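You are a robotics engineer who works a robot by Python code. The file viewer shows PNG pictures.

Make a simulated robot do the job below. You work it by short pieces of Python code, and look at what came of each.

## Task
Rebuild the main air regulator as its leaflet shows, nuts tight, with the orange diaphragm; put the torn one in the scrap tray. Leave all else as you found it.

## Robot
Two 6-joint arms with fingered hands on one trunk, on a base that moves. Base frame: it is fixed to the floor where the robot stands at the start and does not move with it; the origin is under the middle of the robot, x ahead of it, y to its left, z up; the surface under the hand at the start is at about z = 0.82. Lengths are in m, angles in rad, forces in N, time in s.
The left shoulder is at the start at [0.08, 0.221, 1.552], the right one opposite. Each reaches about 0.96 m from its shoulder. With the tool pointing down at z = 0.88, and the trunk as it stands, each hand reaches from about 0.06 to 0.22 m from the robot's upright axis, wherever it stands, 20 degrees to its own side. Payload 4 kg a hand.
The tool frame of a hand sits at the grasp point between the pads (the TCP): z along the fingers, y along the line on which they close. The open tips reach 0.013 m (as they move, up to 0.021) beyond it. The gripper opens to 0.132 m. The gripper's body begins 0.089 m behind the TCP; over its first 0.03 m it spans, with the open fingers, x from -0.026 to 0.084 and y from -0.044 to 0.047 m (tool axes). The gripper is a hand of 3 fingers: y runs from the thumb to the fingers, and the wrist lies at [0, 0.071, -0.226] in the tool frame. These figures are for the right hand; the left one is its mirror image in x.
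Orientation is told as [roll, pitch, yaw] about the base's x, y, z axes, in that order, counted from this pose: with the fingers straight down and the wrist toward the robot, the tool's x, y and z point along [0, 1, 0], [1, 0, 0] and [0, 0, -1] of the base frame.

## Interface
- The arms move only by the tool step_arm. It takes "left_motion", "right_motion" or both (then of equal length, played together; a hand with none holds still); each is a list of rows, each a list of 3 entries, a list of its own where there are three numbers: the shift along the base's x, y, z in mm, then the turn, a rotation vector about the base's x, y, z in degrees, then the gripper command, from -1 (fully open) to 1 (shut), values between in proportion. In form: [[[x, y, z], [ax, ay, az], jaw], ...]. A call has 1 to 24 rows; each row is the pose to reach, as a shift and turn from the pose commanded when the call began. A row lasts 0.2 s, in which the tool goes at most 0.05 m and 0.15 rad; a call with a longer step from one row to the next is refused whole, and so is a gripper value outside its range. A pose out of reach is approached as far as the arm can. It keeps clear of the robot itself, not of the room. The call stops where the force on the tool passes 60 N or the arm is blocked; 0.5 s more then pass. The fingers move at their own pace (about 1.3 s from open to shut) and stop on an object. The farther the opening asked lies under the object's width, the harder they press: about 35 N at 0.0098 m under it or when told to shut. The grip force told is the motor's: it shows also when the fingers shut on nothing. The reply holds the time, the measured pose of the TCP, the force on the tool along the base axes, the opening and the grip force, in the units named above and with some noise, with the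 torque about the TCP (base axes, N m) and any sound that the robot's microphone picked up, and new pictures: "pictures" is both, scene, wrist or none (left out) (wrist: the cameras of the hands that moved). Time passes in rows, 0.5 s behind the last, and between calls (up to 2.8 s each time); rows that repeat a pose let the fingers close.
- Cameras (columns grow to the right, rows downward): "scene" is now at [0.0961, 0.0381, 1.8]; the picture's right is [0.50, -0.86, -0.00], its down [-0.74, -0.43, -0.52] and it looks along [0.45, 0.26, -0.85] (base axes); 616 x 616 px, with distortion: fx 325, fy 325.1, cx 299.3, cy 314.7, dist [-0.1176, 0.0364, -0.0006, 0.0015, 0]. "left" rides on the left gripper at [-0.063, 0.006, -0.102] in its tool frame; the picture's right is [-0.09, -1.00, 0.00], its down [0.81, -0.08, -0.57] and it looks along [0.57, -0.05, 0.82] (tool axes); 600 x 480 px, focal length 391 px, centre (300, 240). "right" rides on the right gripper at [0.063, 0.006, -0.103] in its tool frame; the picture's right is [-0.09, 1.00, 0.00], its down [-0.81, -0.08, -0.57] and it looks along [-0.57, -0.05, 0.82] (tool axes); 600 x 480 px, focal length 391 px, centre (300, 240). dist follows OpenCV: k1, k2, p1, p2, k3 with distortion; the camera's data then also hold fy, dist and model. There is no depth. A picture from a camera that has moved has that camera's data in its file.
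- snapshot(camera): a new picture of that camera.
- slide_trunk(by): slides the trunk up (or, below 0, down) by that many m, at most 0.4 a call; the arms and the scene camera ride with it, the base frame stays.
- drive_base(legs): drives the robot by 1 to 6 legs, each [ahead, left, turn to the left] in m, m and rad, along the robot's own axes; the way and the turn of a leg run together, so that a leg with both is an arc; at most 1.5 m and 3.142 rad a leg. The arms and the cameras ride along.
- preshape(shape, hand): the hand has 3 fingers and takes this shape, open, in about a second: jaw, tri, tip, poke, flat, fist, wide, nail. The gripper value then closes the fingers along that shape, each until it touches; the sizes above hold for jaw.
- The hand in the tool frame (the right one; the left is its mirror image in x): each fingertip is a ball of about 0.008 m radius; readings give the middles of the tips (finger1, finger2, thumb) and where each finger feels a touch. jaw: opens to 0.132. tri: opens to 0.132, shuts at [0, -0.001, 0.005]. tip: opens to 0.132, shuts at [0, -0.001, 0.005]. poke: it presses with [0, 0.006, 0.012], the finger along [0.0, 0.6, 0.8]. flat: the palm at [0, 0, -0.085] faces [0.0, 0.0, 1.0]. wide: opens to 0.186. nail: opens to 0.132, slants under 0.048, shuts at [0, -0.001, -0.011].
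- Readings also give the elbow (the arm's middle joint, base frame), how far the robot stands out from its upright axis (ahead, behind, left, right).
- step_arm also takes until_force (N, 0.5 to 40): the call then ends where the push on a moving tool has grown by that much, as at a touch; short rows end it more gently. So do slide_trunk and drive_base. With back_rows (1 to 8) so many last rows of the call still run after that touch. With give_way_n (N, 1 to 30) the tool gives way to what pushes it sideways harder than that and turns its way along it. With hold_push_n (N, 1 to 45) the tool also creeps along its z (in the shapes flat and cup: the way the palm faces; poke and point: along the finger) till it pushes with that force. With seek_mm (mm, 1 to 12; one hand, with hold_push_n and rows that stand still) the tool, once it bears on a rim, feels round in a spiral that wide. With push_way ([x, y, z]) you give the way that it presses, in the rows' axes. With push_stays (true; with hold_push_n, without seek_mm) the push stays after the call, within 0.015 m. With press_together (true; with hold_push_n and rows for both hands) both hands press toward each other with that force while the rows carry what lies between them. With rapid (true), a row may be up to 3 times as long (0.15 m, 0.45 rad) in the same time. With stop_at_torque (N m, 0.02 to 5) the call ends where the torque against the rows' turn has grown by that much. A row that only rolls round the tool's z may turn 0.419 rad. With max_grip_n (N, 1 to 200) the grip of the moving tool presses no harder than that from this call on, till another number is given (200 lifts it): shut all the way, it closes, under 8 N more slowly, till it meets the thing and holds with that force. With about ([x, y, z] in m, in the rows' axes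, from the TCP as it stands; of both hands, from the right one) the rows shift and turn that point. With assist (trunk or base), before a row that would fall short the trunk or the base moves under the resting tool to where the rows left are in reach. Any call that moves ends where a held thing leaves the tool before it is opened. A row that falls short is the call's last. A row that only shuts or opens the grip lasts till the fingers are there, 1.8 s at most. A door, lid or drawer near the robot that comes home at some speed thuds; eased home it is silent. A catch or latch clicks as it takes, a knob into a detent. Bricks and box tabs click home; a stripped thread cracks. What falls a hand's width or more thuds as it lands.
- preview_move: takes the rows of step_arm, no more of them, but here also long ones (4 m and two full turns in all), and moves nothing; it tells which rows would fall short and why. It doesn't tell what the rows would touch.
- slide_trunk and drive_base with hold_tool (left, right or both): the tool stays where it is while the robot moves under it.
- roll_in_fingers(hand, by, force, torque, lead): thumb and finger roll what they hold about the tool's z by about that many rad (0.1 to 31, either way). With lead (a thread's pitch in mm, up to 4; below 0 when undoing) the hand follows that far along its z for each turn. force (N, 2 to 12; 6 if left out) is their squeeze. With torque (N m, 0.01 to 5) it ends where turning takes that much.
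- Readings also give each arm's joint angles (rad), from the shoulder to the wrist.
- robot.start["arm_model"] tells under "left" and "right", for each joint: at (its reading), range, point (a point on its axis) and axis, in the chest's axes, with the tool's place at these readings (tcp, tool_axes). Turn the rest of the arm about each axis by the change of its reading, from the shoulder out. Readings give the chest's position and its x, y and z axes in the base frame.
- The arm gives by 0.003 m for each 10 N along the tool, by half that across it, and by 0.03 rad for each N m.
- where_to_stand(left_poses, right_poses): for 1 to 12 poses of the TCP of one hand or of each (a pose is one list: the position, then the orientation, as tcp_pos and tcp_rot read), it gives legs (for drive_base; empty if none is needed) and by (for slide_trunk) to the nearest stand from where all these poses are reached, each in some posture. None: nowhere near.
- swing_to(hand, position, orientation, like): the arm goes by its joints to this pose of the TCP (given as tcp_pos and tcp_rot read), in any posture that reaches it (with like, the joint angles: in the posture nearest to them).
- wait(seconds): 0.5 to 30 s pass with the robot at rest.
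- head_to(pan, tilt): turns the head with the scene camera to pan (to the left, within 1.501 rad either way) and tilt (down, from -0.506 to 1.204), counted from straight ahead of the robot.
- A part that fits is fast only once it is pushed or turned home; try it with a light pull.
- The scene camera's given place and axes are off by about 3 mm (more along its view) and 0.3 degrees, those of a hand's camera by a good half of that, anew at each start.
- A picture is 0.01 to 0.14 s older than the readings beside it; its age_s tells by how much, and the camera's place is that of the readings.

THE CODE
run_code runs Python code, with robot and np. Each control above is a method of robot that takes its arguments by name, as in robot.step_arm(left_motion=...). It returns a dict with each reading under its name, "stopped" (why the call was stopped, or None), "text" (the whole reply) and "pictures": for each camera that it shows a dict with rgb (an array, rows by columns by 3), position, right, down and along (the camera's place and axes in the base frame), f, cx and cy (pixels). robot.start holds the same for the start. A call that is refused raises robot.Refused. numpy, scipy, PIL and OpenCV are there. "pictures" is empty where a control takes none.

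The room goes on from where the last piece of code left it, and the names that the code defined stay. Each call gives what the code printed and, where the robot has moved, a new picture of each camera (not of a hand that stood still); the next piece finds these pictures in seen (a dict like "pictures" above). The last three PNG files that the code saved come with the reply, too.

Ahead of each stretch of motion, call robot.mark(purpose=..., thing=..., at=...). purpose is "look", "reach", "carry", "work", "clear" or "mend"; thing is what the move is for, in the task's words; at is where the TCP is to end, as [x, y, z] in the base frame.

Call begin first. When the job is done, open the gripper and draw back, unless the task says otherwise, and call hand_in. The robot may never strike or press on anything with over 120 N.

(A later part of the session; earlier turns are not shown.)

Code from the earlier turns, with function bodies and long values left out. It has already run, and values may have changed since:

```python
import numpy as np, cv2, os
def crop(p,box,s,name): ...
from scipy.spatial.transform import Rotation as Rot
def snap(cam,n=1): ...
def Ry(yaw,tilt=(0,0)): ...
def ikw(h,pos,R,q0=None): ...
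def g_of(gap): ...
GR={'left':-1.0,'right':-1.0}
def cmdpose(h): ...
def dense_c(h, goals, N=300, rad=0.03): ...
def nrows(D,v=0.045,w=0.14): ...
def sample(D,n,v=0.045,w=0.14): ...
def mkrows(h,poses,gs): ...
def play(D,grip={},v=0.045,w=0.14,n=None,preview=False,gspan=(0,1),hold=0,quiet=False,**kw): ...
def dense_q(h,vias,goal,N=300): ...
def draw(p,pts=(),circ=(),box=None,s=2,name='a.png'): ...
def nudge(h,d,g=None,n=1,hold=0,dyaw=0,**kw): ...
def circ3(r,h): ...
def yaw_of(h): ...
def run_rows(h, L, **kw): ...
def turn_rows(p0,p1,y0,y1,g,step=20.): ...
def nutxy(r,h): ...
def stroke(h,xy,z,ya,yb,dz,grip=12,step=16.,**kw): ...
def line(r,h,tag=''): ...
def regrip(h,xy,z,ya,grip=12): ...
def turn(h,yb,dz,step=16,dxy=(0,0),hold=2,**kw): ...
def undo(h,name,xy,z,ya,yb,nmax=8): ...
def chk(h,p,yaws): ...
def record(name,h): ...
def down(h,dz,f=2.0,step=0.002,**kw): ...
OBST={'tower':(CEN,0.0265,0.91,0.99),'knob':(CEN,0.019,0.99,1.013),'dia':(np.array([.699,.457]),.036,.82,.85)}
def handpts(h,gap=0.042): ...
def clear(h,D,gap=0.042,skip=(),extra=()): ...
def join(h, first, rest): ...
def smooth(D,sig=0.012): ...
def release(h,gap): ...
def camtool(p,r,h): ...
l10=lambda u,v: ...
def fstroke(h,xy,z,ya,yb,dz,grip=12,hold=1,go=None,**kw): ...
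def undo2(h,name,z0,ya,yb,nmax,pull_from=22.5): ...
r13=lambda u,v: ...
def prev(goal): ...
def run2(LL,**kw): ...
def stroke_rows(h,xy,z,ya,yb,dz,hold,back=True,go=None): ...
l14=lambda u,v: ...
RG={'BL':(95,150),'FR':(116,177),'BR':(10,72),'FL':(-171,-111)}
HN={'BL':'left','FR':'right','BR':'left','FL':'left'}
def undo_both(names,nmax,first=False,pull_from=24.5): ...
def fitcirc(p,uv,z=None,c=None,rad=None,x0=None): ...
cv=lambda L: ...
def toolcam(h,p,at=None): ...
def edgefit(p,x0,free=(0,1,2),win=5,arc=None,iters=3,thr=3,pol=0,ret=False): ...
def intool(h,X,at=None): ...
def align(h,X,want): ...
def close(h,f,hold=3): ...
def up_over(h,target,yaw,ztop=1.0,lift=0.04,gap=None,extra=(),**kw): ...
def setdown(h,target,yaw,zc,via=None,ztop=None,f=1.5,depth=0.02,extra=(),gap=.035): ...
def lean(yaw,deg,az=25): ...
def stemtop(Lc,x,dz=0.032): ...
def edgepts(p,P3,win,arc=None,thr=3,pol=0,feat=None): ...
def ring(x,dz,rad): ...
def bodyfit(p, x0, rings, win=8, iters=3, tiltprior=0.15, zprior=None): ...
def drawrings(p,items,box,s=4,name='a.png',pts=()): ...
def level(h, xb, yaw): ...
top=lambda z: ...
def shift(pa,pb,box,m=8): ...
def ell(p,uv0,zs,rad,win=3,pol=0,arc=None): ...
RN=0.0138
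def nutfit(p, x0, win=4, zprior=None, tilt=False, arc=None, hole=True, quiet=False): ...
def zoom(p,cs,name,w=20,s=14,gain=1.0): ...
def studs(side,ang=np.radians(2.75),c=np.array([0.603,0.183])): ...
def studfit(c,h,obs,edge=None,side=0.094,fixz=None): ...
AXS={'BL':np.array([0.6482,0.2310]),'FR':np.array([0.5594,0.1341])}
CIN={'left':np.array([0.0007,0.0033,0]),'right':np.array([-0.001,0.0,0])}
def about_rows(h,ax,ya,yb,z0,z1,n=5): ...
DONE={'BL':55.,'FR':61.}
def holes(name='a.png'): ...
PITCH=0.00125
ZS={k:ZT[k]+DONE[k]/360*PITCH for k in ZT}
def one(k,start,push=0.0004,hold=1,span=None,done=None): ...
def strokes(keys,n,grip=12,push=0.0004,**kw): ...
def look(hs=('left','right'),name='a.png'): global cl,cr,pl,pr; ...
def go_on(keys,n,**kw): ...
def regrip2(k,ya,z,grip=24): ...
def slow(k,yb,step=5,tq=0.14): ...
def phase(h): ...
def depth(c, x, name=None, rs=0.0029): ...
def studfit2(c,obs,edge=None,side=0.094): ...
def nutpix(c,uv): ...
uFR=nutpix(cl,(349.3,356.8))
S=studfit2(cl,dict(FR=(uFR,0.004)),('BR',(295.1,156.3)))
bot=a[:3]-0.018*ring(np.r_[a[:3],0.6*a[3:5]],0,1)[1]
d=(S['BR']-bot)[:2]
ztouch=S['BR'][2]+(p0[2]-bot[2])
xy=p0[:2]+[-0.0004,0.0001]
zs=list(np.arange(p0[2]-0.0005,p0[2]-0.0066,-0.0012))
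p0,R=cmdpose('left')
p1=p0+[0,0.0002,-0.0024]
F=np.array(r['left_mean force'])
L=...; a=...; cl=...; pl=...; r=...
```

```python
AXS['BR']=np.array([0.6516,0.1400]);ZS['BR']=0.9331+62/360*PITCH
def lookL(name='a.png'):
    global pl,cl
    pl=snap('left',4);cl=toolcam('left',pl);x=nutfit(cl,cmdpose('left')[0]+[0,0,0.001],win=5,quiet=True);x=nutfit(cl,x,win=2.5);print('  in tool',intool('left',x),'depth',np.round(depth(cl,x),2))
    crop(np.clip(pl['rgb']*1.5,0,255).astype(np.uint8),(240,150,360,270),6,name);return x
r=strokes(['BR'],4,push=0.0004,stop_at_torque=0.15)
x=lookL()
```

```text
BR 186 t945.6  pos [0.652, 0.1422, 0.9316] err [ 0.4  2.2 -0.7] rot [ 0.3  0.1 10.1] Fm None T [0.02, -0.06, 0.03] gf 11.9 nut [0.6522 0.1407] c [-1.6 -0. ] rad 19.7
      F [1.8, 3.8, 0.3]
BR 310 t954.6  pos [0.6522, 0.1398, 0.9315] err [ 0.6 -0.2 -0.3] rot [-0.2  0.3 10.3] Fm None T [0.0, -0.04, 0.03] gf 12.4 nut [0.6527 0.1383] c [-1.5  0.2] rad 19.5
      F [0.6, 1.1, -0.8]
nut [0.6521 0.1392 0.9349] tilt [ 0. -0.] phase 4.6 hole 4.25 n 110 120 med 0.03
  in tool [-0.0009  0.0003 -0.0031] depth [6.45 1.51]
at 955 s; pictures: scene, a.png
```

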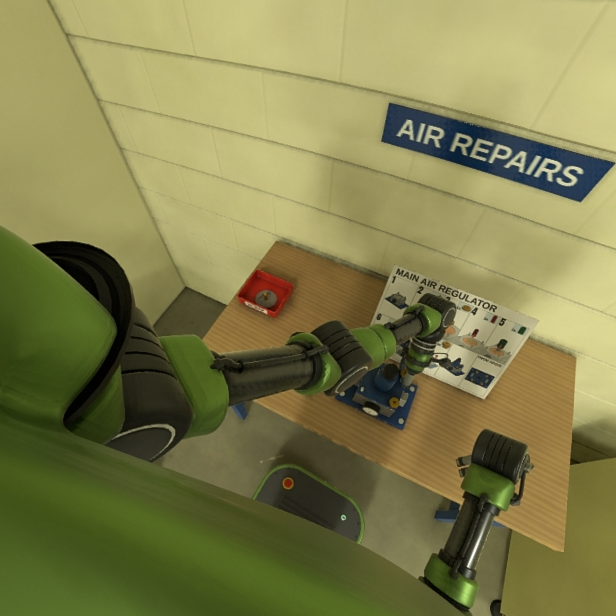

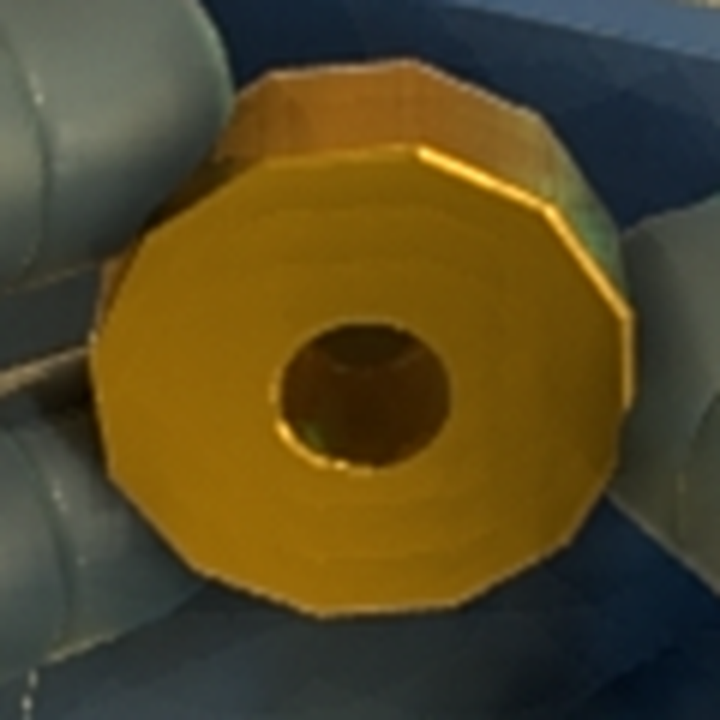

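```python
ZS['BR']+=0.0006
r=go_on(['BR'],10)
x=lookL('a.png')
if not r['stopped']:
    r=go_on(['BR'],8)
    x=lookL('b.png')
```

```text
BR 434 t962.8  pos [0.6507, 0.1403, 0.9325] err [-0.9  0.3  0.1] rot [ 0.2  0.2 10. ] Fm None T [-0.01, 0.02, 0.05] gf 12.3 nut [0.6522 0.1385] c [-2.1  1.1] rad 19.5
      F [-1.9, 0.1, 0.4]
BR 558 t971.3  pos [0.6505, 0.1407, 0.932] err [-1.1  0.7  0. ] rot [-0.2  0.3 10.3] Fm None T [0.0, -0.04, 0.05] gf 12.4 nut [0.6517 0.1398] c [-1.1  1.1] rad 20.1
      F [-1.7, 0.4, 1.5]
BR 682 t979.7  pos [0.6509, 0.1388, 0.9298] err [-0.7 -1.2 -1.7] rot [-0.1  0.3 10.5] Fm None T [0.04, -0.08, 0.08] gf 12.1 nut [0.6516 0.1375] c [-1.4  0.5] rad 19.6
      F [0.2, 2.2, 0.1]
BR 806 t988.3  pos [0.6523, 0.1389, 0.9294] err [ 0.7 -1.1 -1.7] rot [ 0.3  0.2 10. ] Fm None T [0.03, -0.05, 0.04] gf 12.0 nut [0.6517 0.1369] c [-1.9 -1. ] rad 19.9
      F [2.3, 2.7, -1.4]
BR 930 t997.0  pos [0.6518, 0.1403, 0.9301] err [ 0.2  0.3 -0.6] rot [ 0.3  0.3 10.3] Fm None T [0.03, -0.05, 0.02] gf 12.5 nut [0.6514 0.1378] c [-2.4 -0.8] rad 20.1
      F [3.1, 1.6, -0.6]
nut [0.6518 0.1388 0.9328] tilt [ 0. -0.] phase 9.7 hole 4.26 n 110 120 med 0.03
  in tool [-0.0013  0.     -0.0021] depth [6.1  2.38]
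BR 1054 t1006.0  pos [0.6508, 0.1396, 0.9298] err [-0.8 -0.4 -0.5] rot [ 0.2  0.2 10. ] Fm None T [0.01, -0.04, 0.01] gf 12.0 nut [0.6514 0.1396] c [-0.1  0.6] rad 19.0
      F [2.7, 2.3, 0.5]
BR 1178 t1015.2  pos [0.6521, 0.1392, 0.9301] err [ 0.5 -0.8  0.3] rot [ 0.2  0.1 10.1] Fm None T [0.04, -0.04, 0.02] gf 12.4 nut [0.652 0.138] c [-1.2 -0.3] rad 19.3
      F [1.3, 2.4, 0.8]
BR 1302 t1024.5  pos [0.6517, 0.1384, 0.9295] err [ 0.1 -1.6  0.1] rot [ 0.1  0.2 10.3] Fm None T [-0.01, -0.01, 0.01] gf 8.4 nut [0.6525 0.1388] c [0.3 0.9] rad 19.3
      F [-0.5, 1.5, 0.2]
BR 1426 t1033.3  pos [0.6524, 0.1404, 0.9293] err [0.8 0.4 0.3] rot [ 0.2  0.2 10. ] Fm None T [0.04, 0.0, 0.06] gf 11.8 nut [0.6519 0.1387] c [-1.6 -0.8] rad 19.5
      F [2.6, 3.0, -0.1]
nut [0.6514 0.1395 0.9303] tilt [ 0. -0.] phase 9.5 hole 4.26 n 105 120 med 0.03
  in tool [-0.0005 -0.0003 -0.0013] depth [4.5  3.87]
at 1033 s; pictures: scene, a.png, b.png
```

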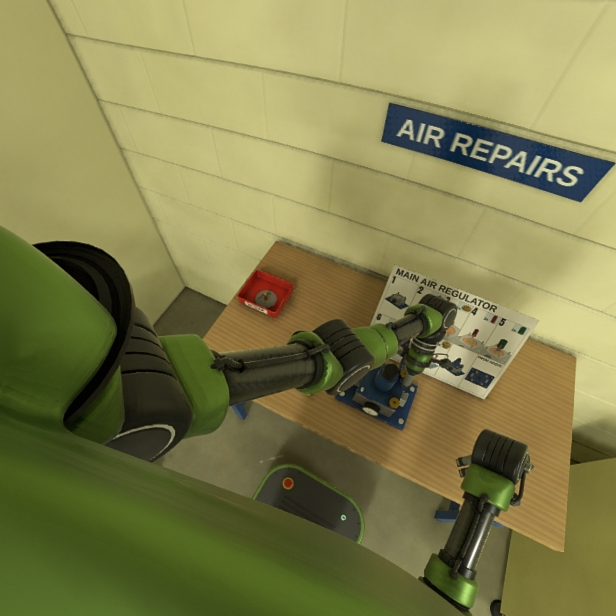

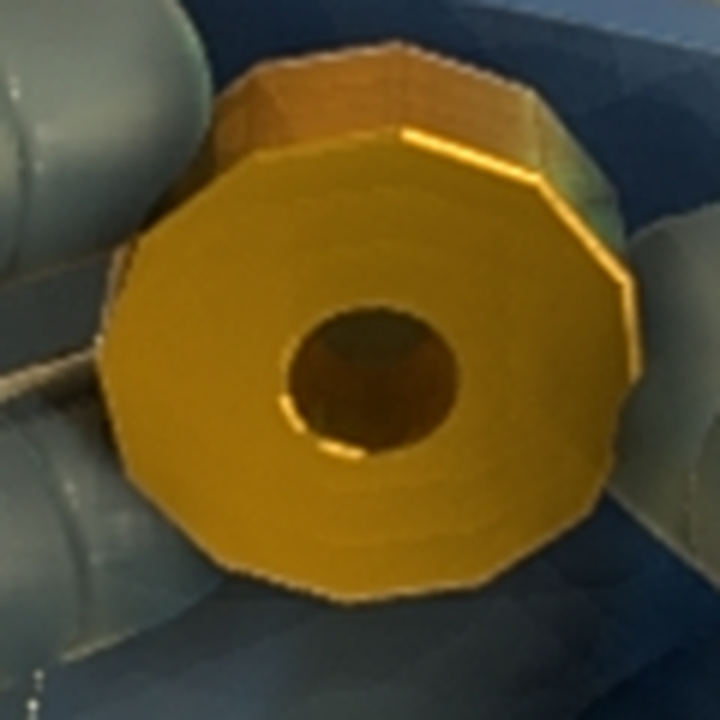

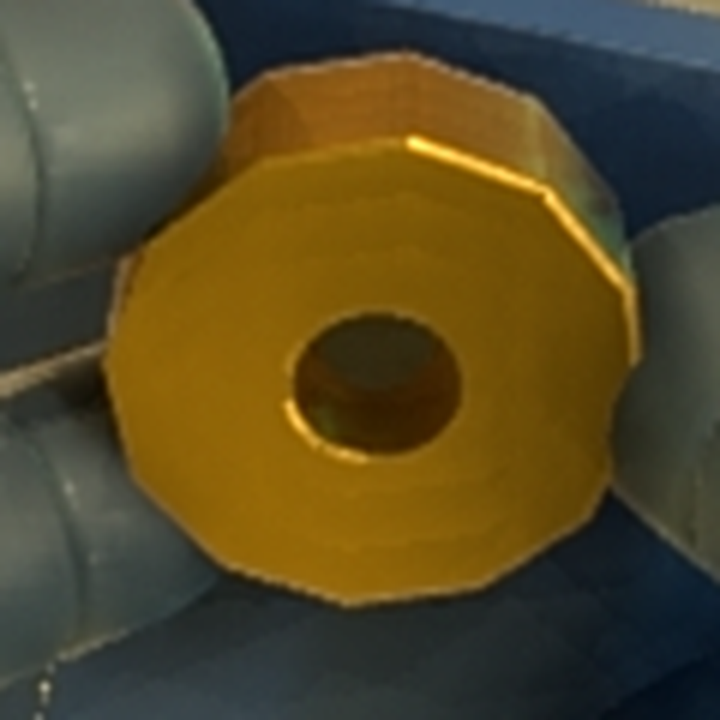

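```python
r=strokes(['BR'],1,push=0.0,stop_at_torque=0.13)
def finish(k,z,nmax=4):
    h=HN[k];lo,hi=RG[k]
    for i in range(nmax):
        regrip2(k,hi,z,grip=26);x0=phase(h)
        r=slow(k,lo,step=4,tq=0.32);x1=phase(h);T=r[h+'_torque'][2]
        print('   hand turned',round((hi-yaw_of(h))%360,1),'torque',T,'in tool',intool(h,x1),[l for l in r['text'].split('\n') if 'sound' in l or 'heard' in l or 'crack' in l])
        if r['stopped'] or T>0.12: break
    return r
if not r['stopped']: r=finish('BR',0.9292)
x=lookL('b.png')
```

```text
BR 1488 t1038.1  pos [0.6525, 0.1385, 0.9303] err [ 0.9 -1.5  1.6] rot [ 0.  -0.1 10.1] Fm None T [0.01, -0.04, 0.03] gf 11.7 nut [0.6523 0.1389] c [ 0.4 -0.2] rad 20.1
      F [0.6, 2.9, -0.4]
grip t1042.4  pos [0.6512, 0.1371, 0.9294] err [-0.4 -2.9  0.2] rot [ 0.1  0.3 72. ] Fm [-0.02, -0.45, -0.05] T [0.03, -0.01, 0.06] gf 18.6 nut [0.6518 0.1379] c [-0.3  1. ] rad 18.8
nut [0.6523 0.141  0.9291] tilt [ 0. -0.] phase 7.2 hole 4.33 n 105 120 med 0.04
slow t1046.1  pos [0.6508, 0.1393, 0.9296] err [-0.8 -0.7  0.6] rot [ 0.3  0.1 10.3] Fm None T [-0.01, -0.03, 0.07] gf 25.5 nut [0.6515 0.1379] c [-1.6  0.5] rad 18.4
nut [0.6528 0.1397 0.9297] tilt [ 0. -0.] phase 4.9 hole 4.24 n 107 120 med 0.03
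   hand turned 62.0 torque 0.07 in tool [-0.0005  0.0011 -0.0007] []
grip t1050.1  pos [0.6517, 0.1398, 0.9288] err [ 0.1 -0.2 -0.4] rot [ 0.1 -0.2 72. ] Fm [0.09, 0.26, 0.23] T [0.04, 0.0, -0.02] gf 18.0 nut [0.6527 0.1379] c [-1.6 -1.5] rad 19.5
nut [0.6513 0.1392 0.9297] tilt [ 0. -0.] phase 6.7 hole 4.32 n 104 120 med 0.05
slow t1053.9  pos [0.6523, 0.1397, 0.9288] err [ 0.7 -0.3 -0.2] rot [ 0.2 -0.1 10.3] Fm None T [0.0, -0.09, -0.01] gf 26.4 nut [0.6511 0.1378] c [-1.6 -1.6] rad 19.5
nut [0.6511 0.1396 0.9303] tilt [ 0. -0.] phase 8.3 hole 4.25 n 104 120 med 0.05
   hand turned 62.0 torque -0.01 in tool [-0.0003 -0.0006 -0.0013] []
grip t1057.6  pos [0.6524, 0.1391, 0.9294] err [ 0.8 -0.9  0.2] rot [ 0.1  0.1 72. ] Fm [0.26, -0.04, -0.01] T [0.06, -0.02, 0.02] gf 18.2 nut [0.6524 0.1377] c [-0.5 -1.3] rad 19.3
nut [0.6508 0.1389 0.9286] tilt [ 0. -0.] phase 8.0 hole 4.32 n 111 120 med 0.04
slow t1061.3  pos [0.6533, 0.1389, 0.9296] err [ 1.7 -1.1  0.6] rot [ 0.1  0.2 10.2] Fm None T [0.03, -0.18, 0.12] gf 26.0 nut [0.6524 0.1383] c [-0.5 -1. ] rad 19.1
nut [0.6511 0.1401 0.9295] tilt [ 0. -0.] phase 3.6 hole 4.27 n 105 120 med 0.04
   hand turned 62.0 torque 0.12 in tool [ 0.0002 -0.0005 -0.0005] []
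grip t1065.8  pos [0.6521, 0.1388, 0.929] err [ 0.5 -1.2 -0.2] rot [ 0.2  0.  72.1] Fm [-0.04, -0.74, 0.04] T [0.04, 0.01, -0.01] gf 26.1 nut [0.6524 0.1382] c [-0.5 -0.4] rad 18.7
nut [0.6511 0.1401 0.929 ] tilt [ 0. -0.] phase 4.2 hole 4.33 n 105 120 med 0.05
slow t1068.9 stopped in row 8 (left hand): the torque grew by the amount asked; the commanded pose is now the measured one pos [0.652, 0.1392, 0.9289] err [0. 0. 0.] rot [ 0.3  0.2 44.6] Fm None T [0.04, -0.05, 0.2] gf 25.7 nut [0.6523 0.138 ] c [-1.1 -0.7] rad 18.4
nut [0.6522 0.139  0.9294] tilt [0. 0.] phase 13.6 hole 4.27 n 100 120 med 0.05
   hand turned 27.4 torque 0.2 in tool [-0.0003 -0.     -0.0005] []
nut [0.6522 0.139  0.9294] tilt [0. 0.] phase 13.3 hole 4.26 n 99 120 med 0.05
  in tool [-0.0002 -0.     -0.0005] depth [3.8  3.65]
at 1069 s; pictures: scene, left, b.png
```

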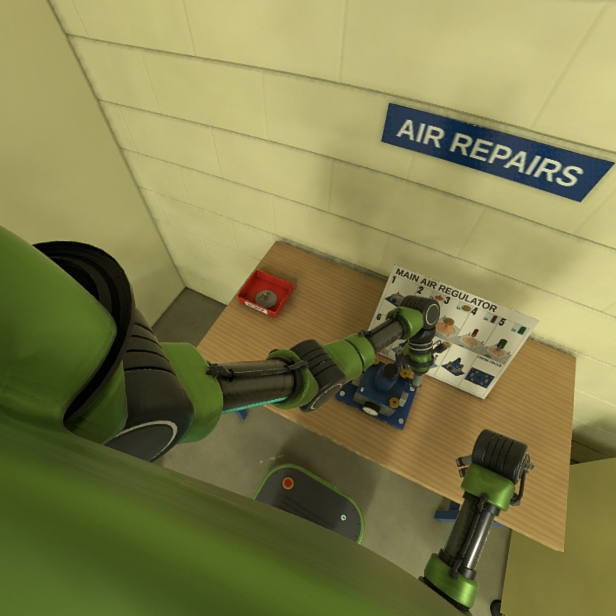

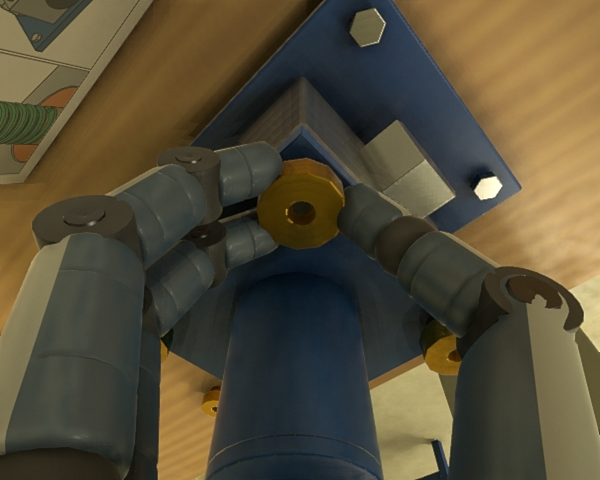

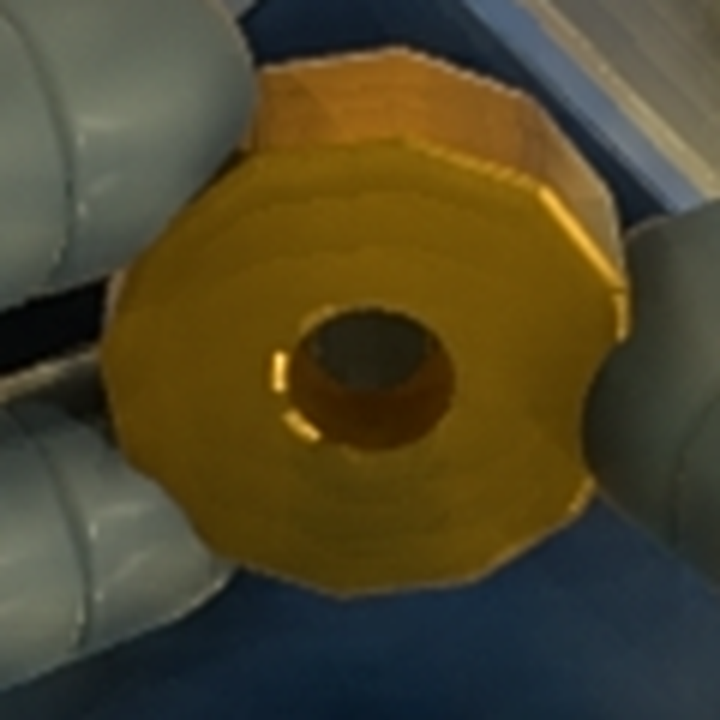

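```python
p0,R=cmdpose('left');n=12
L=[(p0,Rot.from_rotvec([0,0,np.radians(-24*(i+1)/n)]).as_matrix()@R,1.0) for i in range(n)]
r=run_rows('left',L+[L[-1]],max_grip_n=30,stop_at_torque=0.3);line(r,'left','tight');print(r['left_contact_force'],[l for l in r['text'].split('\n') if 'sound' in l or 'heard' in l or 'crack' in l])
x=lookL('b.png')
```

```text
tight t1072.8 stopped in row 9 (left hand): the torque grew by the amount asked; the commanded pose is now the measured one pos [0.6509, 0.1383, 0.9286] err [0. 0. 0.] rot [ 0.5  0.1 29.9] Fm None T [0.01, 0.0, 0.42] gf 29.9 nut [0.6509 0.1372] c [-1.  -0.5] rad 18.6
[-3.1, 0.2, 0.6] []
nut [0.6512 0.1379 0.929 ] tilt [0. 0.] phase 3.8 hole 4.28 n 95 120 med 0.05
  in tool [-0.0005  0.0001 -0.0004] depth [3.8  3.63]
at 1073 s; pictures: scene, left, b.png
```

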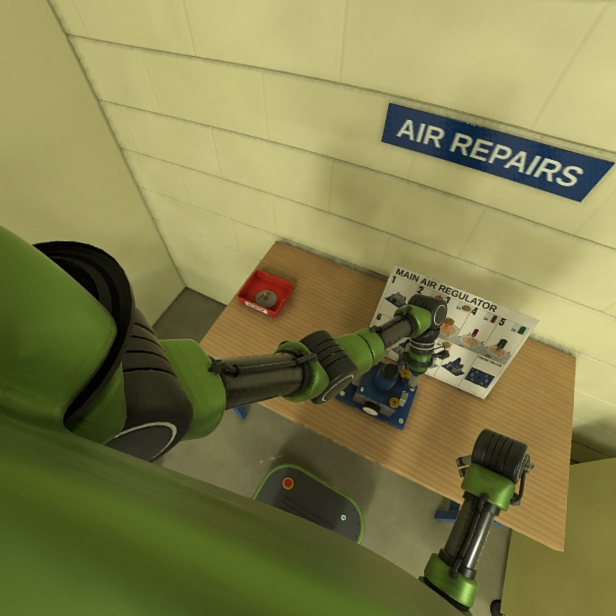

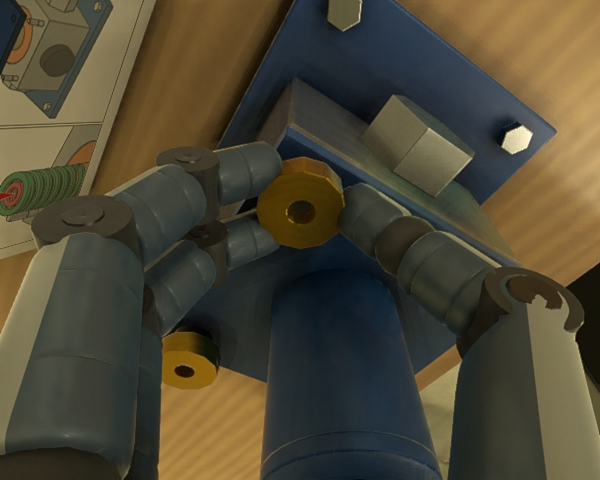

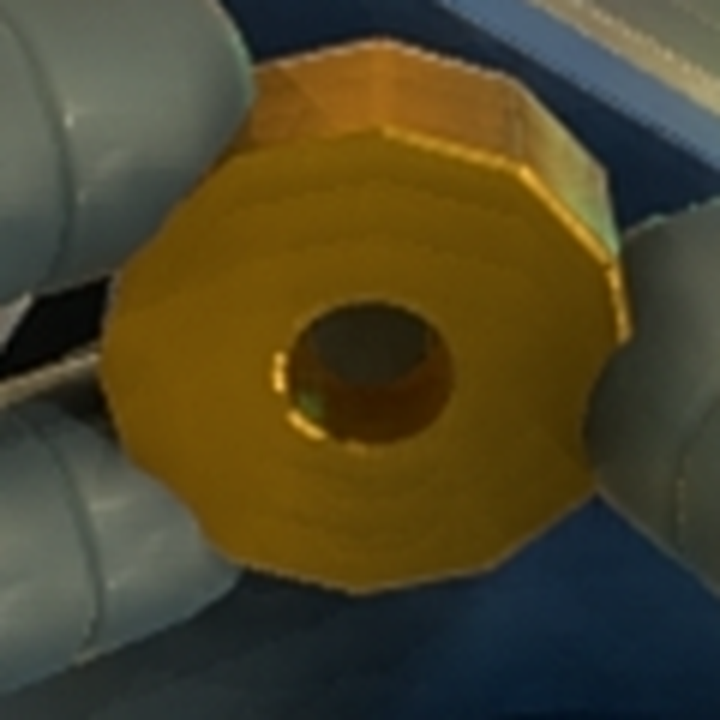

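```python
OBST['nBR']=(np.array([0.6521,0.138]),0.014,0.91,0.9305)
p0,R=cmdpose('left')
first=dense_c('left',[(p0+[0.002,0,0.05],Ry(30))],N=60)
goalP=np.array([0.5003,0.3695,0.868])
def rest():
    A=dense_q('left',[(np.array([0.665,0.17,1.04]),Ry(25)),(np.array([0.645,0.29,1.01]),Ry(0,(0,-15))),(np.array([0.55,0.365,0.94]),Ry(-50,(0,-8)))],(goalP+[0,0,0.025],Ry(-72)))
    return A+[(goalP+[0,0,0.025*(1-(i+1)/20)],Ry(-72)) for i in range(20)]
D=smooth(join('left',first,rest),0.008);clear('left',D,gap=0.038)
play({'left':D},v=0.045,preview=True)
```

```text
IK short left [0.665 0.17  1.04 ] 0.03289750882865042
IK short left [0.645 0.29  1.01 ] 0.04393111813524828
IK short left [0.55  0.365 0.94 ] 0.013304675122879327
clearance {'table': (0.034, 1.0), 'body': (0.003, 0.0), 'nBR': (0.005, 0.01), 'nFR': (0.038, 0.0), 'tFL': (0.02, 1.0), 'tower': (0.027, 0.01), 'knob': (0.02, 0.26)}
left [0.651 0.138 0.942] [ 0.  0. 30.] [-0.42  0.61  0.77  0.57 -1.8   0.96] 
left [0.653 0.139 0.974] [ 0.  0. 30.] [-0.42  0.58  0.92  0.59 -1.9   1.02] 
left [0.671 0.152 1.011] [-2. -2. 30.] [-0.39  0.57  1.06  0.58 -1.99  1.04] 
left [0.686 0.18  1.039] [-5. -6. 29.] [-0.35  0.51  1.23  0.55 -2.01  1.  ] SHORT 0.011
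left [0.685 0.212 1.033] [ -7. -12.  25.] [-0.31  0.4   1.39  0.45 -2.01  0.86] SHORT 0.011
left [0.676 0.238 1.017] [ -8. -18.  20.] [-0.29  0.31  1.48  0.35 -2.01  0.69] SHORT 0.006
left [0.665 0.26  1.001] [ -6. -22.  13.] [-0.28  0.24  1.54  0.25 -2.01  0.53] SHORT 0.002
left [0.654 0.28  0.99 ] [ -4. -25.   5.] [-0.26  0.19  1.58  0.16 -2.01  0.36] 
left [0.643 0.299 0.982] [ -0. -26.  -3.] [-0.25  0.14  1.62  0.06 -2.01  0.21] 
left [0.632 0.316 0.976] [  3. -25. -12.] [-0.24  0.1   1.65 -0.04 -2.01  0.05] SHORT 0.002
left [0.62  0.331 0.971] [  6. -23. -20.] [-0.23  0.07  1.67 -0.13 -2.01 -0.11] SHORT 0.003
left [0.606 0.344 0.965] [  8. -20. -28.] [-0.22  0.04  1.68 -0.22 -2.01 -0.26] SHORT 0.005
left [0.591 0.354 0.958] [  9. -17. -35.] [-0.22  0.02  1.69 -0.3  -2.01 -0.4 ] SHORT 0.005
left [0.576 0.362 0.95 ] [  9. -13. -42.] [-0.22  0.    1.69 -0.37 -2.01 -0.54] SHORT 0.004
left [0.56  0.366 0.94 ] [  8.  -9. -48.] [-0.24 -0.01  1.67 -0.43 -2.01 -0.66] SHORT 0.002
left [0.544 0.368 0.928] [  7.  -6. -55.] [-0.25 -0.02  1.65 -0.49 -2.   -0.78] 
left [0.527 0.369 0.914] [  4.  -3. -62.] [-0.27 -0.04  1.63 -0.53 -1.96 -0.88] 
left [0.51  0.369 0.9  ] [  2.  -1. -68.] [-0.3  -0.06  1.6  -0.56 -1.93 -0.98] 
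left [0.5   0.369 0.881] [  0.   0. -72.] [-0.31 -0.06  1.54 -0.58 -1.88 -1.01] 
left [0.5   0.37  0.868] [  0.   0. -72.] [-0.31 -0.06  1.5  -0.57 -1.85 -0.99] 
left hand would fall short: row 4, 5, 6, 7, 8, 9, 10, 11, 12, 13, 14, 15, 16, 17, 18, 19, 20 (row 4: joint 5 at its end (1 is at the shoulder); short by 0.033 m and 0.07 rad; another posture of the arm reaches the last pose; with assist the robot looks for a place from which the rows are in reach)
left fingertips at the last pose, as now bent (base frame): [[0.494, 0.352, 0.863], [0.516, 0.362, 0.863], [0.495, 0.388, 0.865]]
at 1073 s; pictures: scene
```

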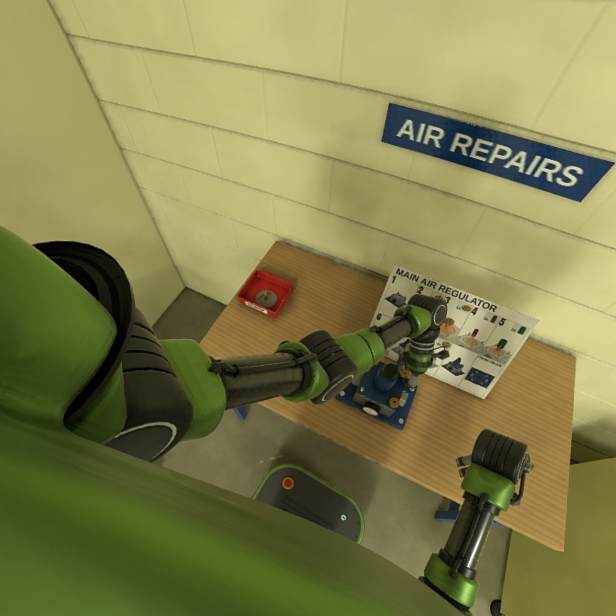

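```python
first=dense_c('left',[(p0+[0.002,0,0.035],Ry(30))],N=60)
def rest():
    A=dense_q('left',[np.array([-0.36,0.47,1.16,0.55,-1.91,1.02]),np.array([-0.28,0.24,1.46,0.28,-1.91,0.58]),np.array([-0.22,0.03,1.60,-0.18,-1.91,-0.2]),np.array([-0.26,-0.04,1.59,-0.5,-1.91,-0.82])],(goalP+[0,0,0.015],Ry(-72)))
    return A+[(goalP+[0,0,0.015*(1-(i+1)/20)],Ry(-72)) for i in range(20)]
D=smooth(join('left',first,rest),0.008);clear('left',D,gap=0.038)
play({'left':D},v=0.045,preview=True)
```

```text
clearance {'table': (0.034, 1.0), 'body': (0.003, 0.0), 'nBL': (0.017, 0.29), 'nBR': (0.005, 0.01), 'nFR': (0.038, 0.0), 'tFL': (0.02, 1.0), 'tower': (0.001, 0.2), 'knob': (-0.007, 0.21)}
left [0.652 0.138 0.942] [ 0.  0. 30.] [-0.42  0.61  0.77  0.57 -1.8   0.96] 
left [0.659 0.147 0.971] [-1. -1. 31.] [-0.4   0.56  0.96  0.58 -1.88  1.02] 
left [0.671 0.182 0.988] [-5. -7. 33.] [-0.35  0.45  1.2   0.53 -1.91  1.  ] 
left [0.673 0.211 0.986] [ -8. -13.  29.] [-0.32  0.36  1.33  0.45 -1.92  0.87] 
left [0.67  0.236 0.978] [ -8. -18.  23.] [-0.3   0.29  1.41  0.36 -1.91  0.71] 
left [0.663 0.26  0.969] [ -7. -22.  16.] [-0.28  0.23  1.47  0.26 -1.91  0.55] 
left [0.653 0.282 0.959] [ -4. -25.   8.] [-0.26  0.17  1.51  0.17 -1.91  0.39] 
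left [0.64  0.301 0.95 ] [ -1. -26.  -1.] [-0.24  0.13  1.55  0.08 -1.9   0.24] 
left [0.628 0.318 0.941] [  2. -26.  -9.] [-0.23  0.09  1.57 -0.01 -1.9   0.09] 
left [0.615 0.331 0.934] [  5. -25. -18.] [-0.22  0.05  1.59 -0.1  -1.91 -0.06] 
left [0.602 0.342 0.928] [  8. -22. -26.] [-0.22  0.03  1.6  -0.18 -1.91 -0.2 ] 
left [0.59  0.351 0.924] [  9. -19. -34.] [-0.22  0.01  1.61 -0.26 -1.91 -0.34] 
left [0.577 0.358 0.919] [ 10. -16. -41.] [-0.22 -0.    1.61 -0.33 -1.92 -0.47] 
left [0.564 0.364 0.914] [  9. -12. -47.] [-0.23 -0.02  1.61 -0.4  -1.92 -0.6 ] 
left [0.549 0.368 0.908] [  8.  -8. -54.] [-0.24 -0.03  1.6  -0.46 -1.92 -0.72] 
left [0.533 0.369 0.9  ] [  6.  -5. -60.] [-0.26 -0.04  1.59 -0.51 -1.91 -0.84] 
left [0.515 0.369 0.891] [  3.  -2. -67.] [-0.29 -0.06  1.57 -0.55 -1.9  -0.94] 
left [0.502 0.369 0.881] [  0.  -0. -72.] [-0.31 -0.06  1.54 -0.58 -1.88 -1.01] 
left [0.5   0.37  0.868] [  0.   0. -72.] [-0.31 -0.06  1.5  -0.57 -1.85 -0.99] 
every row is in reach
left fingertips at the last pose, as now bent (base frame): [[0.494, 0.352, 0.863], [0.516, 0.362, 0.863], [0.495, 0.388, 0.865]]
at 1073 s; pictures: scene
```

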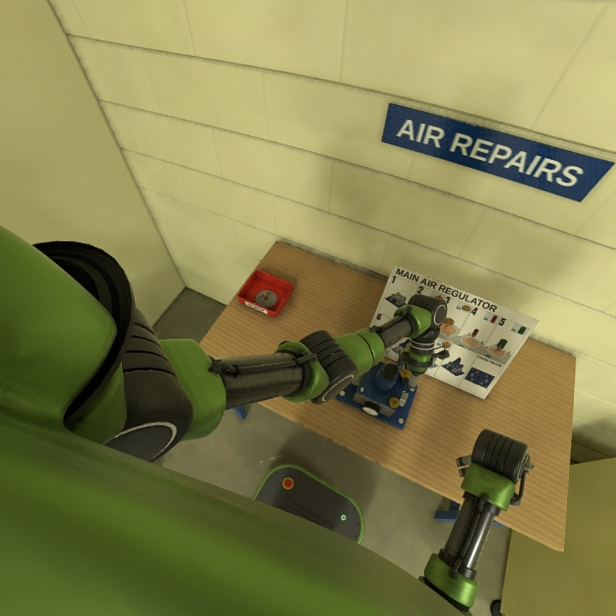

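```python
import io,contextlib
def mk(a,b,c):
    def rest():
        A=dense_q('left',[np.array([-0.40-a,0.50,1.14+c,0.57,-1.91,1.06]),np.array([-0.29-b,0.26,1.44+c,0.32,-1.91,0.66]),np.array([-0.22-0.3*b,0.03,1.60,-0.18,-1.91,-0.2]),np.array([-0.26,-0.04,1.59,-0.5,-1.91,-0.82])],(goalP+[0,0,0.015],Ry(-72)))
        return A+[(goalP+[0,0,0.015*(1-(i+1)/20)],Ry(-72)) for i in range(20)]
    return smooth(join('left',first,rest),0.008)
for a,b,c in [(0.02,0.06,0),(0.05,0.1,0),(0.05,0.1,0.05),(0.08,0.13,0),(0.03,0.1,0.08)]:
    print(a,b,c,end=' ');clear('left',mk(a,b,c),gap=0.036)
```

```text
0.02 0.06 0 clearance {'table': (0.034, 1.0), 'body': (0.002, 0.0), 'nBL': (0.011, 0.32), 'nBR': (0.004, 0.01), 'nFR': (0.038, 0.0), 'tFL': (0.02, 1.0), 'tower': (-0.011, 0.25), 'knob': (-0.014, 0.24)}
0.05 0.1 0 clearance {'table': (0.034, 1.0), 'body': (0.002, 0.0), 'nBL': (0.013, 0.34), 'nBR': (0.004, 0.01), 'nFR': (0.038, 0.0), 'tFL': (0.02, 1.0), 'nFL': (0.039, 0.37), 'tower': (-0.011, 0.26), 'knob': (-0.014, 0.25)}
0.05 0.1 0.05 clearance {'table': (0.034, 1.0), 'body': (0.002, 0.0), 'nBL': (0.017, 0.38), 'nBR': (0.004, 0.01), 'nFR': (0.038, 0.0), 'tFL': (0.02, 1.0), 'tower': (-0.01, 0.32), 'knob': (-0.012, 0.31)}
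0.08 0.13 0 clearance {'table': (0.034, 1.0), 'body': (0.002, 0.0), 'nBL': (0.015, 0.42), 'nBR': (0.004, 0.01), 'nFR': (0.038, 0.0), 'tFL': (0.02, 1.0), 'nFL': (0.033, 0.37), 'tower': (-0.011, 0.26), 'knob': (-0.012, 0.28)}
0.03 0.1 0.08 clearance {'table': (0.034, 1.0), 'body': (0.002, 0.0), 'nBL': (0.021, 0.41), 'nBR': (0.004, 0.01), 'nFR': (0.038, 0.0), 'tFL': (0.02, 1.0), 'tower': (-0.003, 0.34), 'knob': (-0.011, 0.29)}
at 1073 s; pictures: none, as the robot has not moved
```

```python
def minclear(h,D,gap,lo=0.07,hi=0.93):
    buf=io.StringIO();n=len(D)
    with contextlib.redirect_stdout(buf): clear(h,D[int(lo*n):int(hi*n)],gap=gap)
    d=eval(buf.getvalue().split('clearance')[1]);return (min((v[0],k) for k,v in d.items()) if d else (0.04,'')),d
def feas(p,yaw,qmin=-1.91):
    u=np.array(p[:2])-[0.19,0.41];u/=np.linalg.norm(u)
    for th in range(0,50,2):
        R=Ry(yaw,(th*u[1],-th*u[0]));q,e=ikw('left',np.array(p),R)
        if e<1e-3 and q[5]>qmin: return (np.array(p),R)
    return None
res=[]
for v1,y1,v2,y2 in [((0.69,0.17,1.0),40,(0.69,0.26,1.0),35),((0.70,0.175,0.985),45,(0.69,0.27,0.975),40),((0.695,0.175,0.98),55,(0.68,0.27,0.97),50),((0.68,0.15,1.03),30,(0.68,0.24,1.06),20),((0.69,0.16,1.03),30,(0.69,0.25,1.04),25),((0.705,0.17,1.0),35,(0.70,0.27,0.99),30)]:
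    V=[feas(v1,y1),feas(v2,y2),feas((0.62,0.355,0.95),-5),feas((0.54,0.37,0.905),-56)]
    if any(v is None for v in V): print('no');continue
    def rest():
        A=dense_q('left',V,(goalP+[0,0,0.015],Ry(-72)))
        return A+[(goalP+[0,0,0.015*(1-(i+1)/20)],Ry(-72)) for i in range(20)]
    D=smooth(join('left',first,rest),0.008);m,d=minclear('left',D,0.036);print(v1,y1,v2,y2,m,d,nrows(D,0.045,0.14));res.append(D)
```

```text
(0.69, 0.17, 1.0) 40 (0.69, 0.26, 1.0) 35 (0.03, 'tower') {'tower': (0.03, 0.0), 'knob': (0.031, 0.0)} 23
(0.7, 0.175, 0.985) 45 (0.69, 0.27, 0.975) 40 (0.028, 'nBR') {'nBL': (0.032, 0.24), 'nBR': (0.028, 0.0), 'tower': (0.029, 0.0), 'knob': (0.032, 0.0)} 24
(0.695, 0.175, 0.98) 55 (0.68, 0.27, 0.97) 50 (0.024, 'nBR') {'nBL': (0.028, 0.22), 'nBR': (0.024, 0.0), 'tower': (0.032, 0.0), 'knob': (0.03, 0.18)} 26
(0.68, 0.15, 1.03) 30 (0.68, 0.24, 1.06) 20 (0.034, 'tower') {'nBR': (0.037, 0.0), 'tower': (0.034, 0.0), 'knob': (0.035, 0.0)} 22
(0.69, 0.16, 1.03) 30 (0.69, 0.25, 1.04) 25 (0.033, 'tower') {'nBR': (0.037, 0.0), 'tower': (0.033, 0.0), 'knob': (0.035, 0.0)} 22
(0.705, 0.17, 1.0) 35 (0.7, 0.27, 0.99) 30 (0.032, 'tower') {'nBR': (0.036, 0.0), 'tower': (0.032, 0.0), 'knob': (0.033, 0.0)} 22
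at 1073 s; pictures: none, as the robot has not moved
```

```python
D=res[0]
pv=robot.preview_move(left_motion=mkrows('left',sample(D,23,0.045,0.14),[g_of(0.037)]*23));print(pv['text'])
assert 'every row is in reach' in pv['text']
robot.mark(purpose='clear',thing='nuts',at=[0.653,0.138,0.965])
r=run_rows('left',[(*cmdpose('left'),g_of(0.036))]*2)
x=lookL('b.png')
robot.mark(purpose='reach',thing='nuts',at=[0.5003,0.3695,0.837])
r=play({'left':D},v=0.045,grip={'left':g_of(0.040)},gspan=(0.5,0.9),hold=1)
pl=snap('left',3);cl=toolcam('left',pl)
nl_=nutfit(cl,[0.5,0.369,0.837],win=9,quiet=True,zprior=(0.837,0.0015));nl_=nutfit(cl,nl_,win=2.5,zprior=(0.837,0.0015));print(intool('left',nl_))
draw(cl,circ=[(nl_[:3],RN),(nl_[:3],0.004)],box=(230,100,370,240),s=6,name='a.png')
```

```text
every row is in reach
left fingertips at the last pose, as now bent (base frame): [[0.494, 0.352, 0.863], [0.516, 0.362, 0.863], [0.495, 0.388, 0.865]]
nut [0.6509 0.1374 0.9296] tilt [0. 0.] phase 4.1 hole 4.27 n 108 120 med 0.05
  in tool [-0.0007 -0.0005 -0.0011] depth [3.7  3.28]
t 1080.1 stopped None chest z 1.5513 left joints allow a turn about the tool's z of: [1.92, -0.349]
  left pos [0.5007, 0.3701, 0.8669] rot [ -0.1  -0.2 -72.6] F [0.6, 0.0, -0.1] T [0.0, 0.02, 0.02] gap 0.0385 gf 0.0 
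    tips [[-0.0117, 0.0279, 0.0042], [0.0115, 0.028, 0.0055], [0.0003, -0.0292, 0.0042]] q [-0.318, -0.068, 0.0, 1.511, -0.571, -1.847, -0.991]
nut [0.5006 0.3667 0.8377] tilt [-0. -0.] phase 24.2 hole 4.26 n 119 120 med 0.04
[-0.0006  0.0027  0.0303]
at 1080 s; pictures: scene, left, b.png, a.png
```

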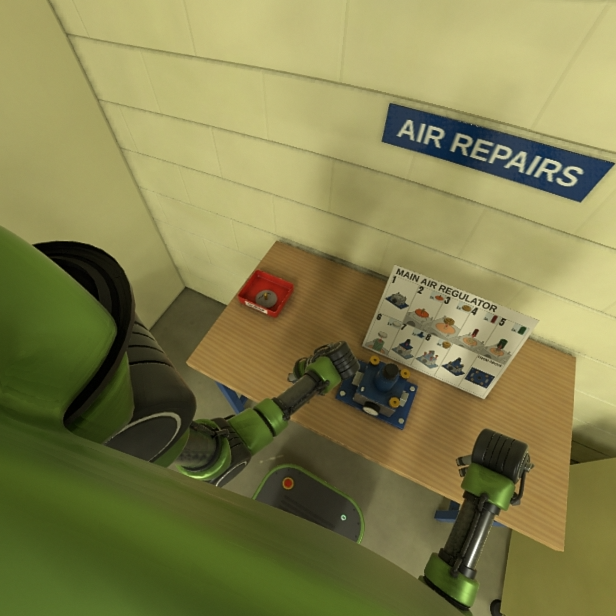

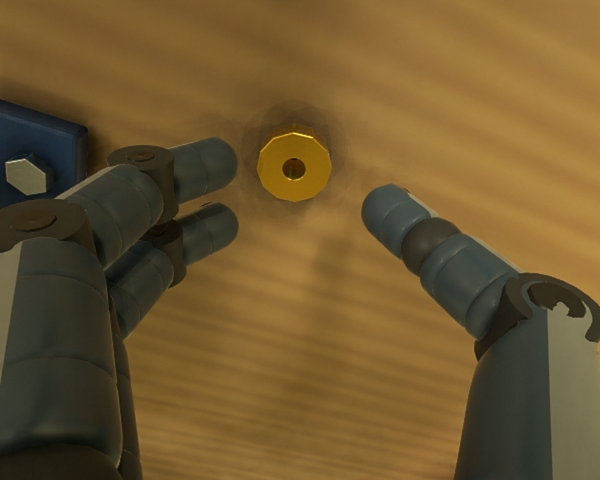

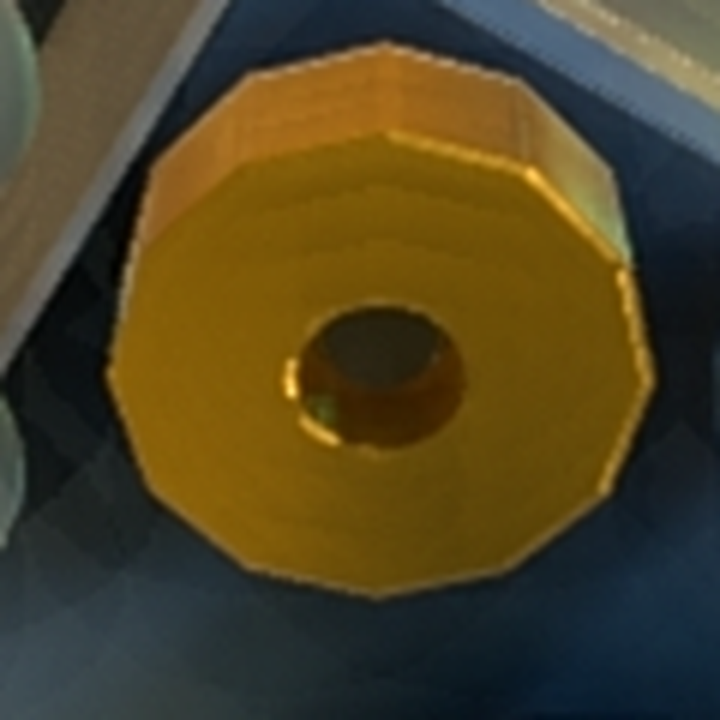

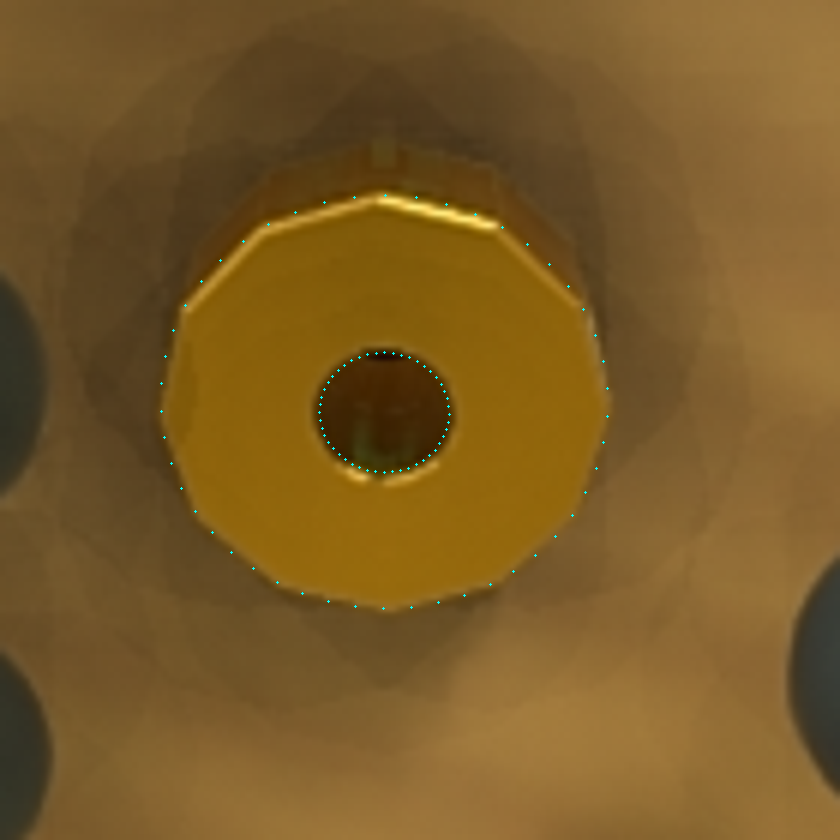

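```python
t=align('left',nl_,[0.0002,0.0015,0.0002]);print(t)
p0,R=cmdpose('left');g=GR['left']
r=run_rows('left',[(np.r_[t[:2],p0[2]+(t[2]-p0[2])*s],R,g) for s in [0.25,0.6,0.88,1,1]]);line(r,'left')
cl=toolcam('left',snap('left',2));a=nutfit(cl,nl_,win=6,quiet=True);a=nutfit(cl,a,win=2.5);print(intool('left',a))
if np.abs(intool('left',a)-[0.0003,0.0015,0]).max()<0.0035:
    r=close('left',12)
    pl=snap('left',3);cl=toolcam('left',pl);a=nutfit(cl,a,win=5,quiet=True);a=nutfit(cl,a,win=2.5,tilt=True);print(intool('left',a),circ3(r,'left'))
    draw(cl,circ=[(a[:3],RN),(a[:3],0.0043)],box=(230,140,370,280),s=6,name='b.png')
    CIN['left']=intool('left',a);OBST.pop('tFL',None)
    p0,R=cmdpose('left');R1=Ry(-111);t=np.r_[0.5543,0.2272,0.972]-R1@CIN['left'];print(t)
    D=dense_c('left',[(p0+[0,0,0.04],R),(np.array([0.51,0.335,0.925]),Ry(-88)),(np.array([0.542,0.255,0.968]),Ry(-108)),(t,R1)],rad=0.035);D=smooth(D,0.008)
    clear('left',D,gap=0.022,extra=np.array([[0,0,0.011,0.007],[0,0,0.005,0.014]]))
    play({'left':D},v=0.035,preview=True)
```

```text
[0.4999 0.3681 0.8379]
 t1081.2  pos [0.5004, 0.3677, 0.8374] err [ 0.5 -0.4 -0.5] rot [ -0.1  -0.2 -72.5] Fm None T [0.02, -0.01, 0.02] gf 0.1 nut [0.5006 0.3672] c [0.  0.6] rad 29.8
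nut [0.5008 0.3673 0.8373] tilt [-0. -0.] phase 24.5 hole 4.24 n 119 120 med 0.03
[0.0006 0.001  0.0006]
grip t1083.0  pos [0.5005, 0.3676, 0.8373] err [ 0.6 -0.5 -0.6] rot [ -0.1  -0.2 -72.6] Fm [0.13, -0.02, -0.05] T [0.0, -0.01, 0.0] gf 11.9 nut [0.4999 0.3645] c [-1.5  2.8] rad 19.5
   touch [[-0.0084, 0.0141, 0.0049], [0.0084, 0.0136, 0.0052], [-0.0014, -0.0106, 0.0042]] gap 0.0193
nut [0.5013 0.3652 0.838 ] tilt [ 0.6 -1.9] phase 28.5 hole 4.22 n 113 120 med 0.03
[ 0.0005  0.0031 -0.0001] (array([-0.0015,  0.0028]), np.float64(0.019505545701575096))
[0.555  0.2303 0.9719]
clearance {'table': (-0.001, 0.0), 'body': (0.032, 0.76), 'nFL': (0.026, 0.82), 'tower': (0.013, 1.0), 'knob': (0.016, 1.0)}
left [0.5   0.368 0.848] [  0.   0. -72.] [-0.31 -0.04  1.42 -0.56 -1.8  -0.95] 
left [0.5   0.367 0.872] [  0.   0. -72.] [-0.32 -0.06  1.51 -0.57 -1.86 -0.99] 
left [0.504 0.354 0.897] [  0.   0. -79.] [-0.36 -0.07  1.6  -0.61 -1.88 -1.1 ] 
left [0.51  0.338 0.919] [  0.   0. -86.] [-0.41 -0.07  1.66 -0.64 -1.89 -1.2 ] 
left [0.519 0.314 0.936] [  0.   0. -93.] [-0.47 -0.04  1.68 -0.66 -1.89 -1.29] 
left [0.529 0.287 0.951] [   0.    0. -100.] [-0.53 -0.    1.68 -0.68 -1.88 -1.37] 
left [0.54  0.26  0.965] [   0.    0. -107.] [-0.58  0.04  1.68 -0.7  -1.87 -1.44] 
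left [0.551 0.239 0.97 ] [   0.    0. -110.] [-0.61  0.08  1.64 -0.7  -1.86 -1.47] 
left [0.555 0.23  0.972] [   0.    0. -111.] [-0.62  0.1   1.62 -0.7  -1.85 -1.47] 
every row is in reach
left fingertips at the last pose, as now bent (base frame): [[0.537, 0.218, 0.967], [0.561, 0.211, 0.967], [0.562, 0.247, 0.968]]
at 1083 s; pictures: scene, left, b.png
```

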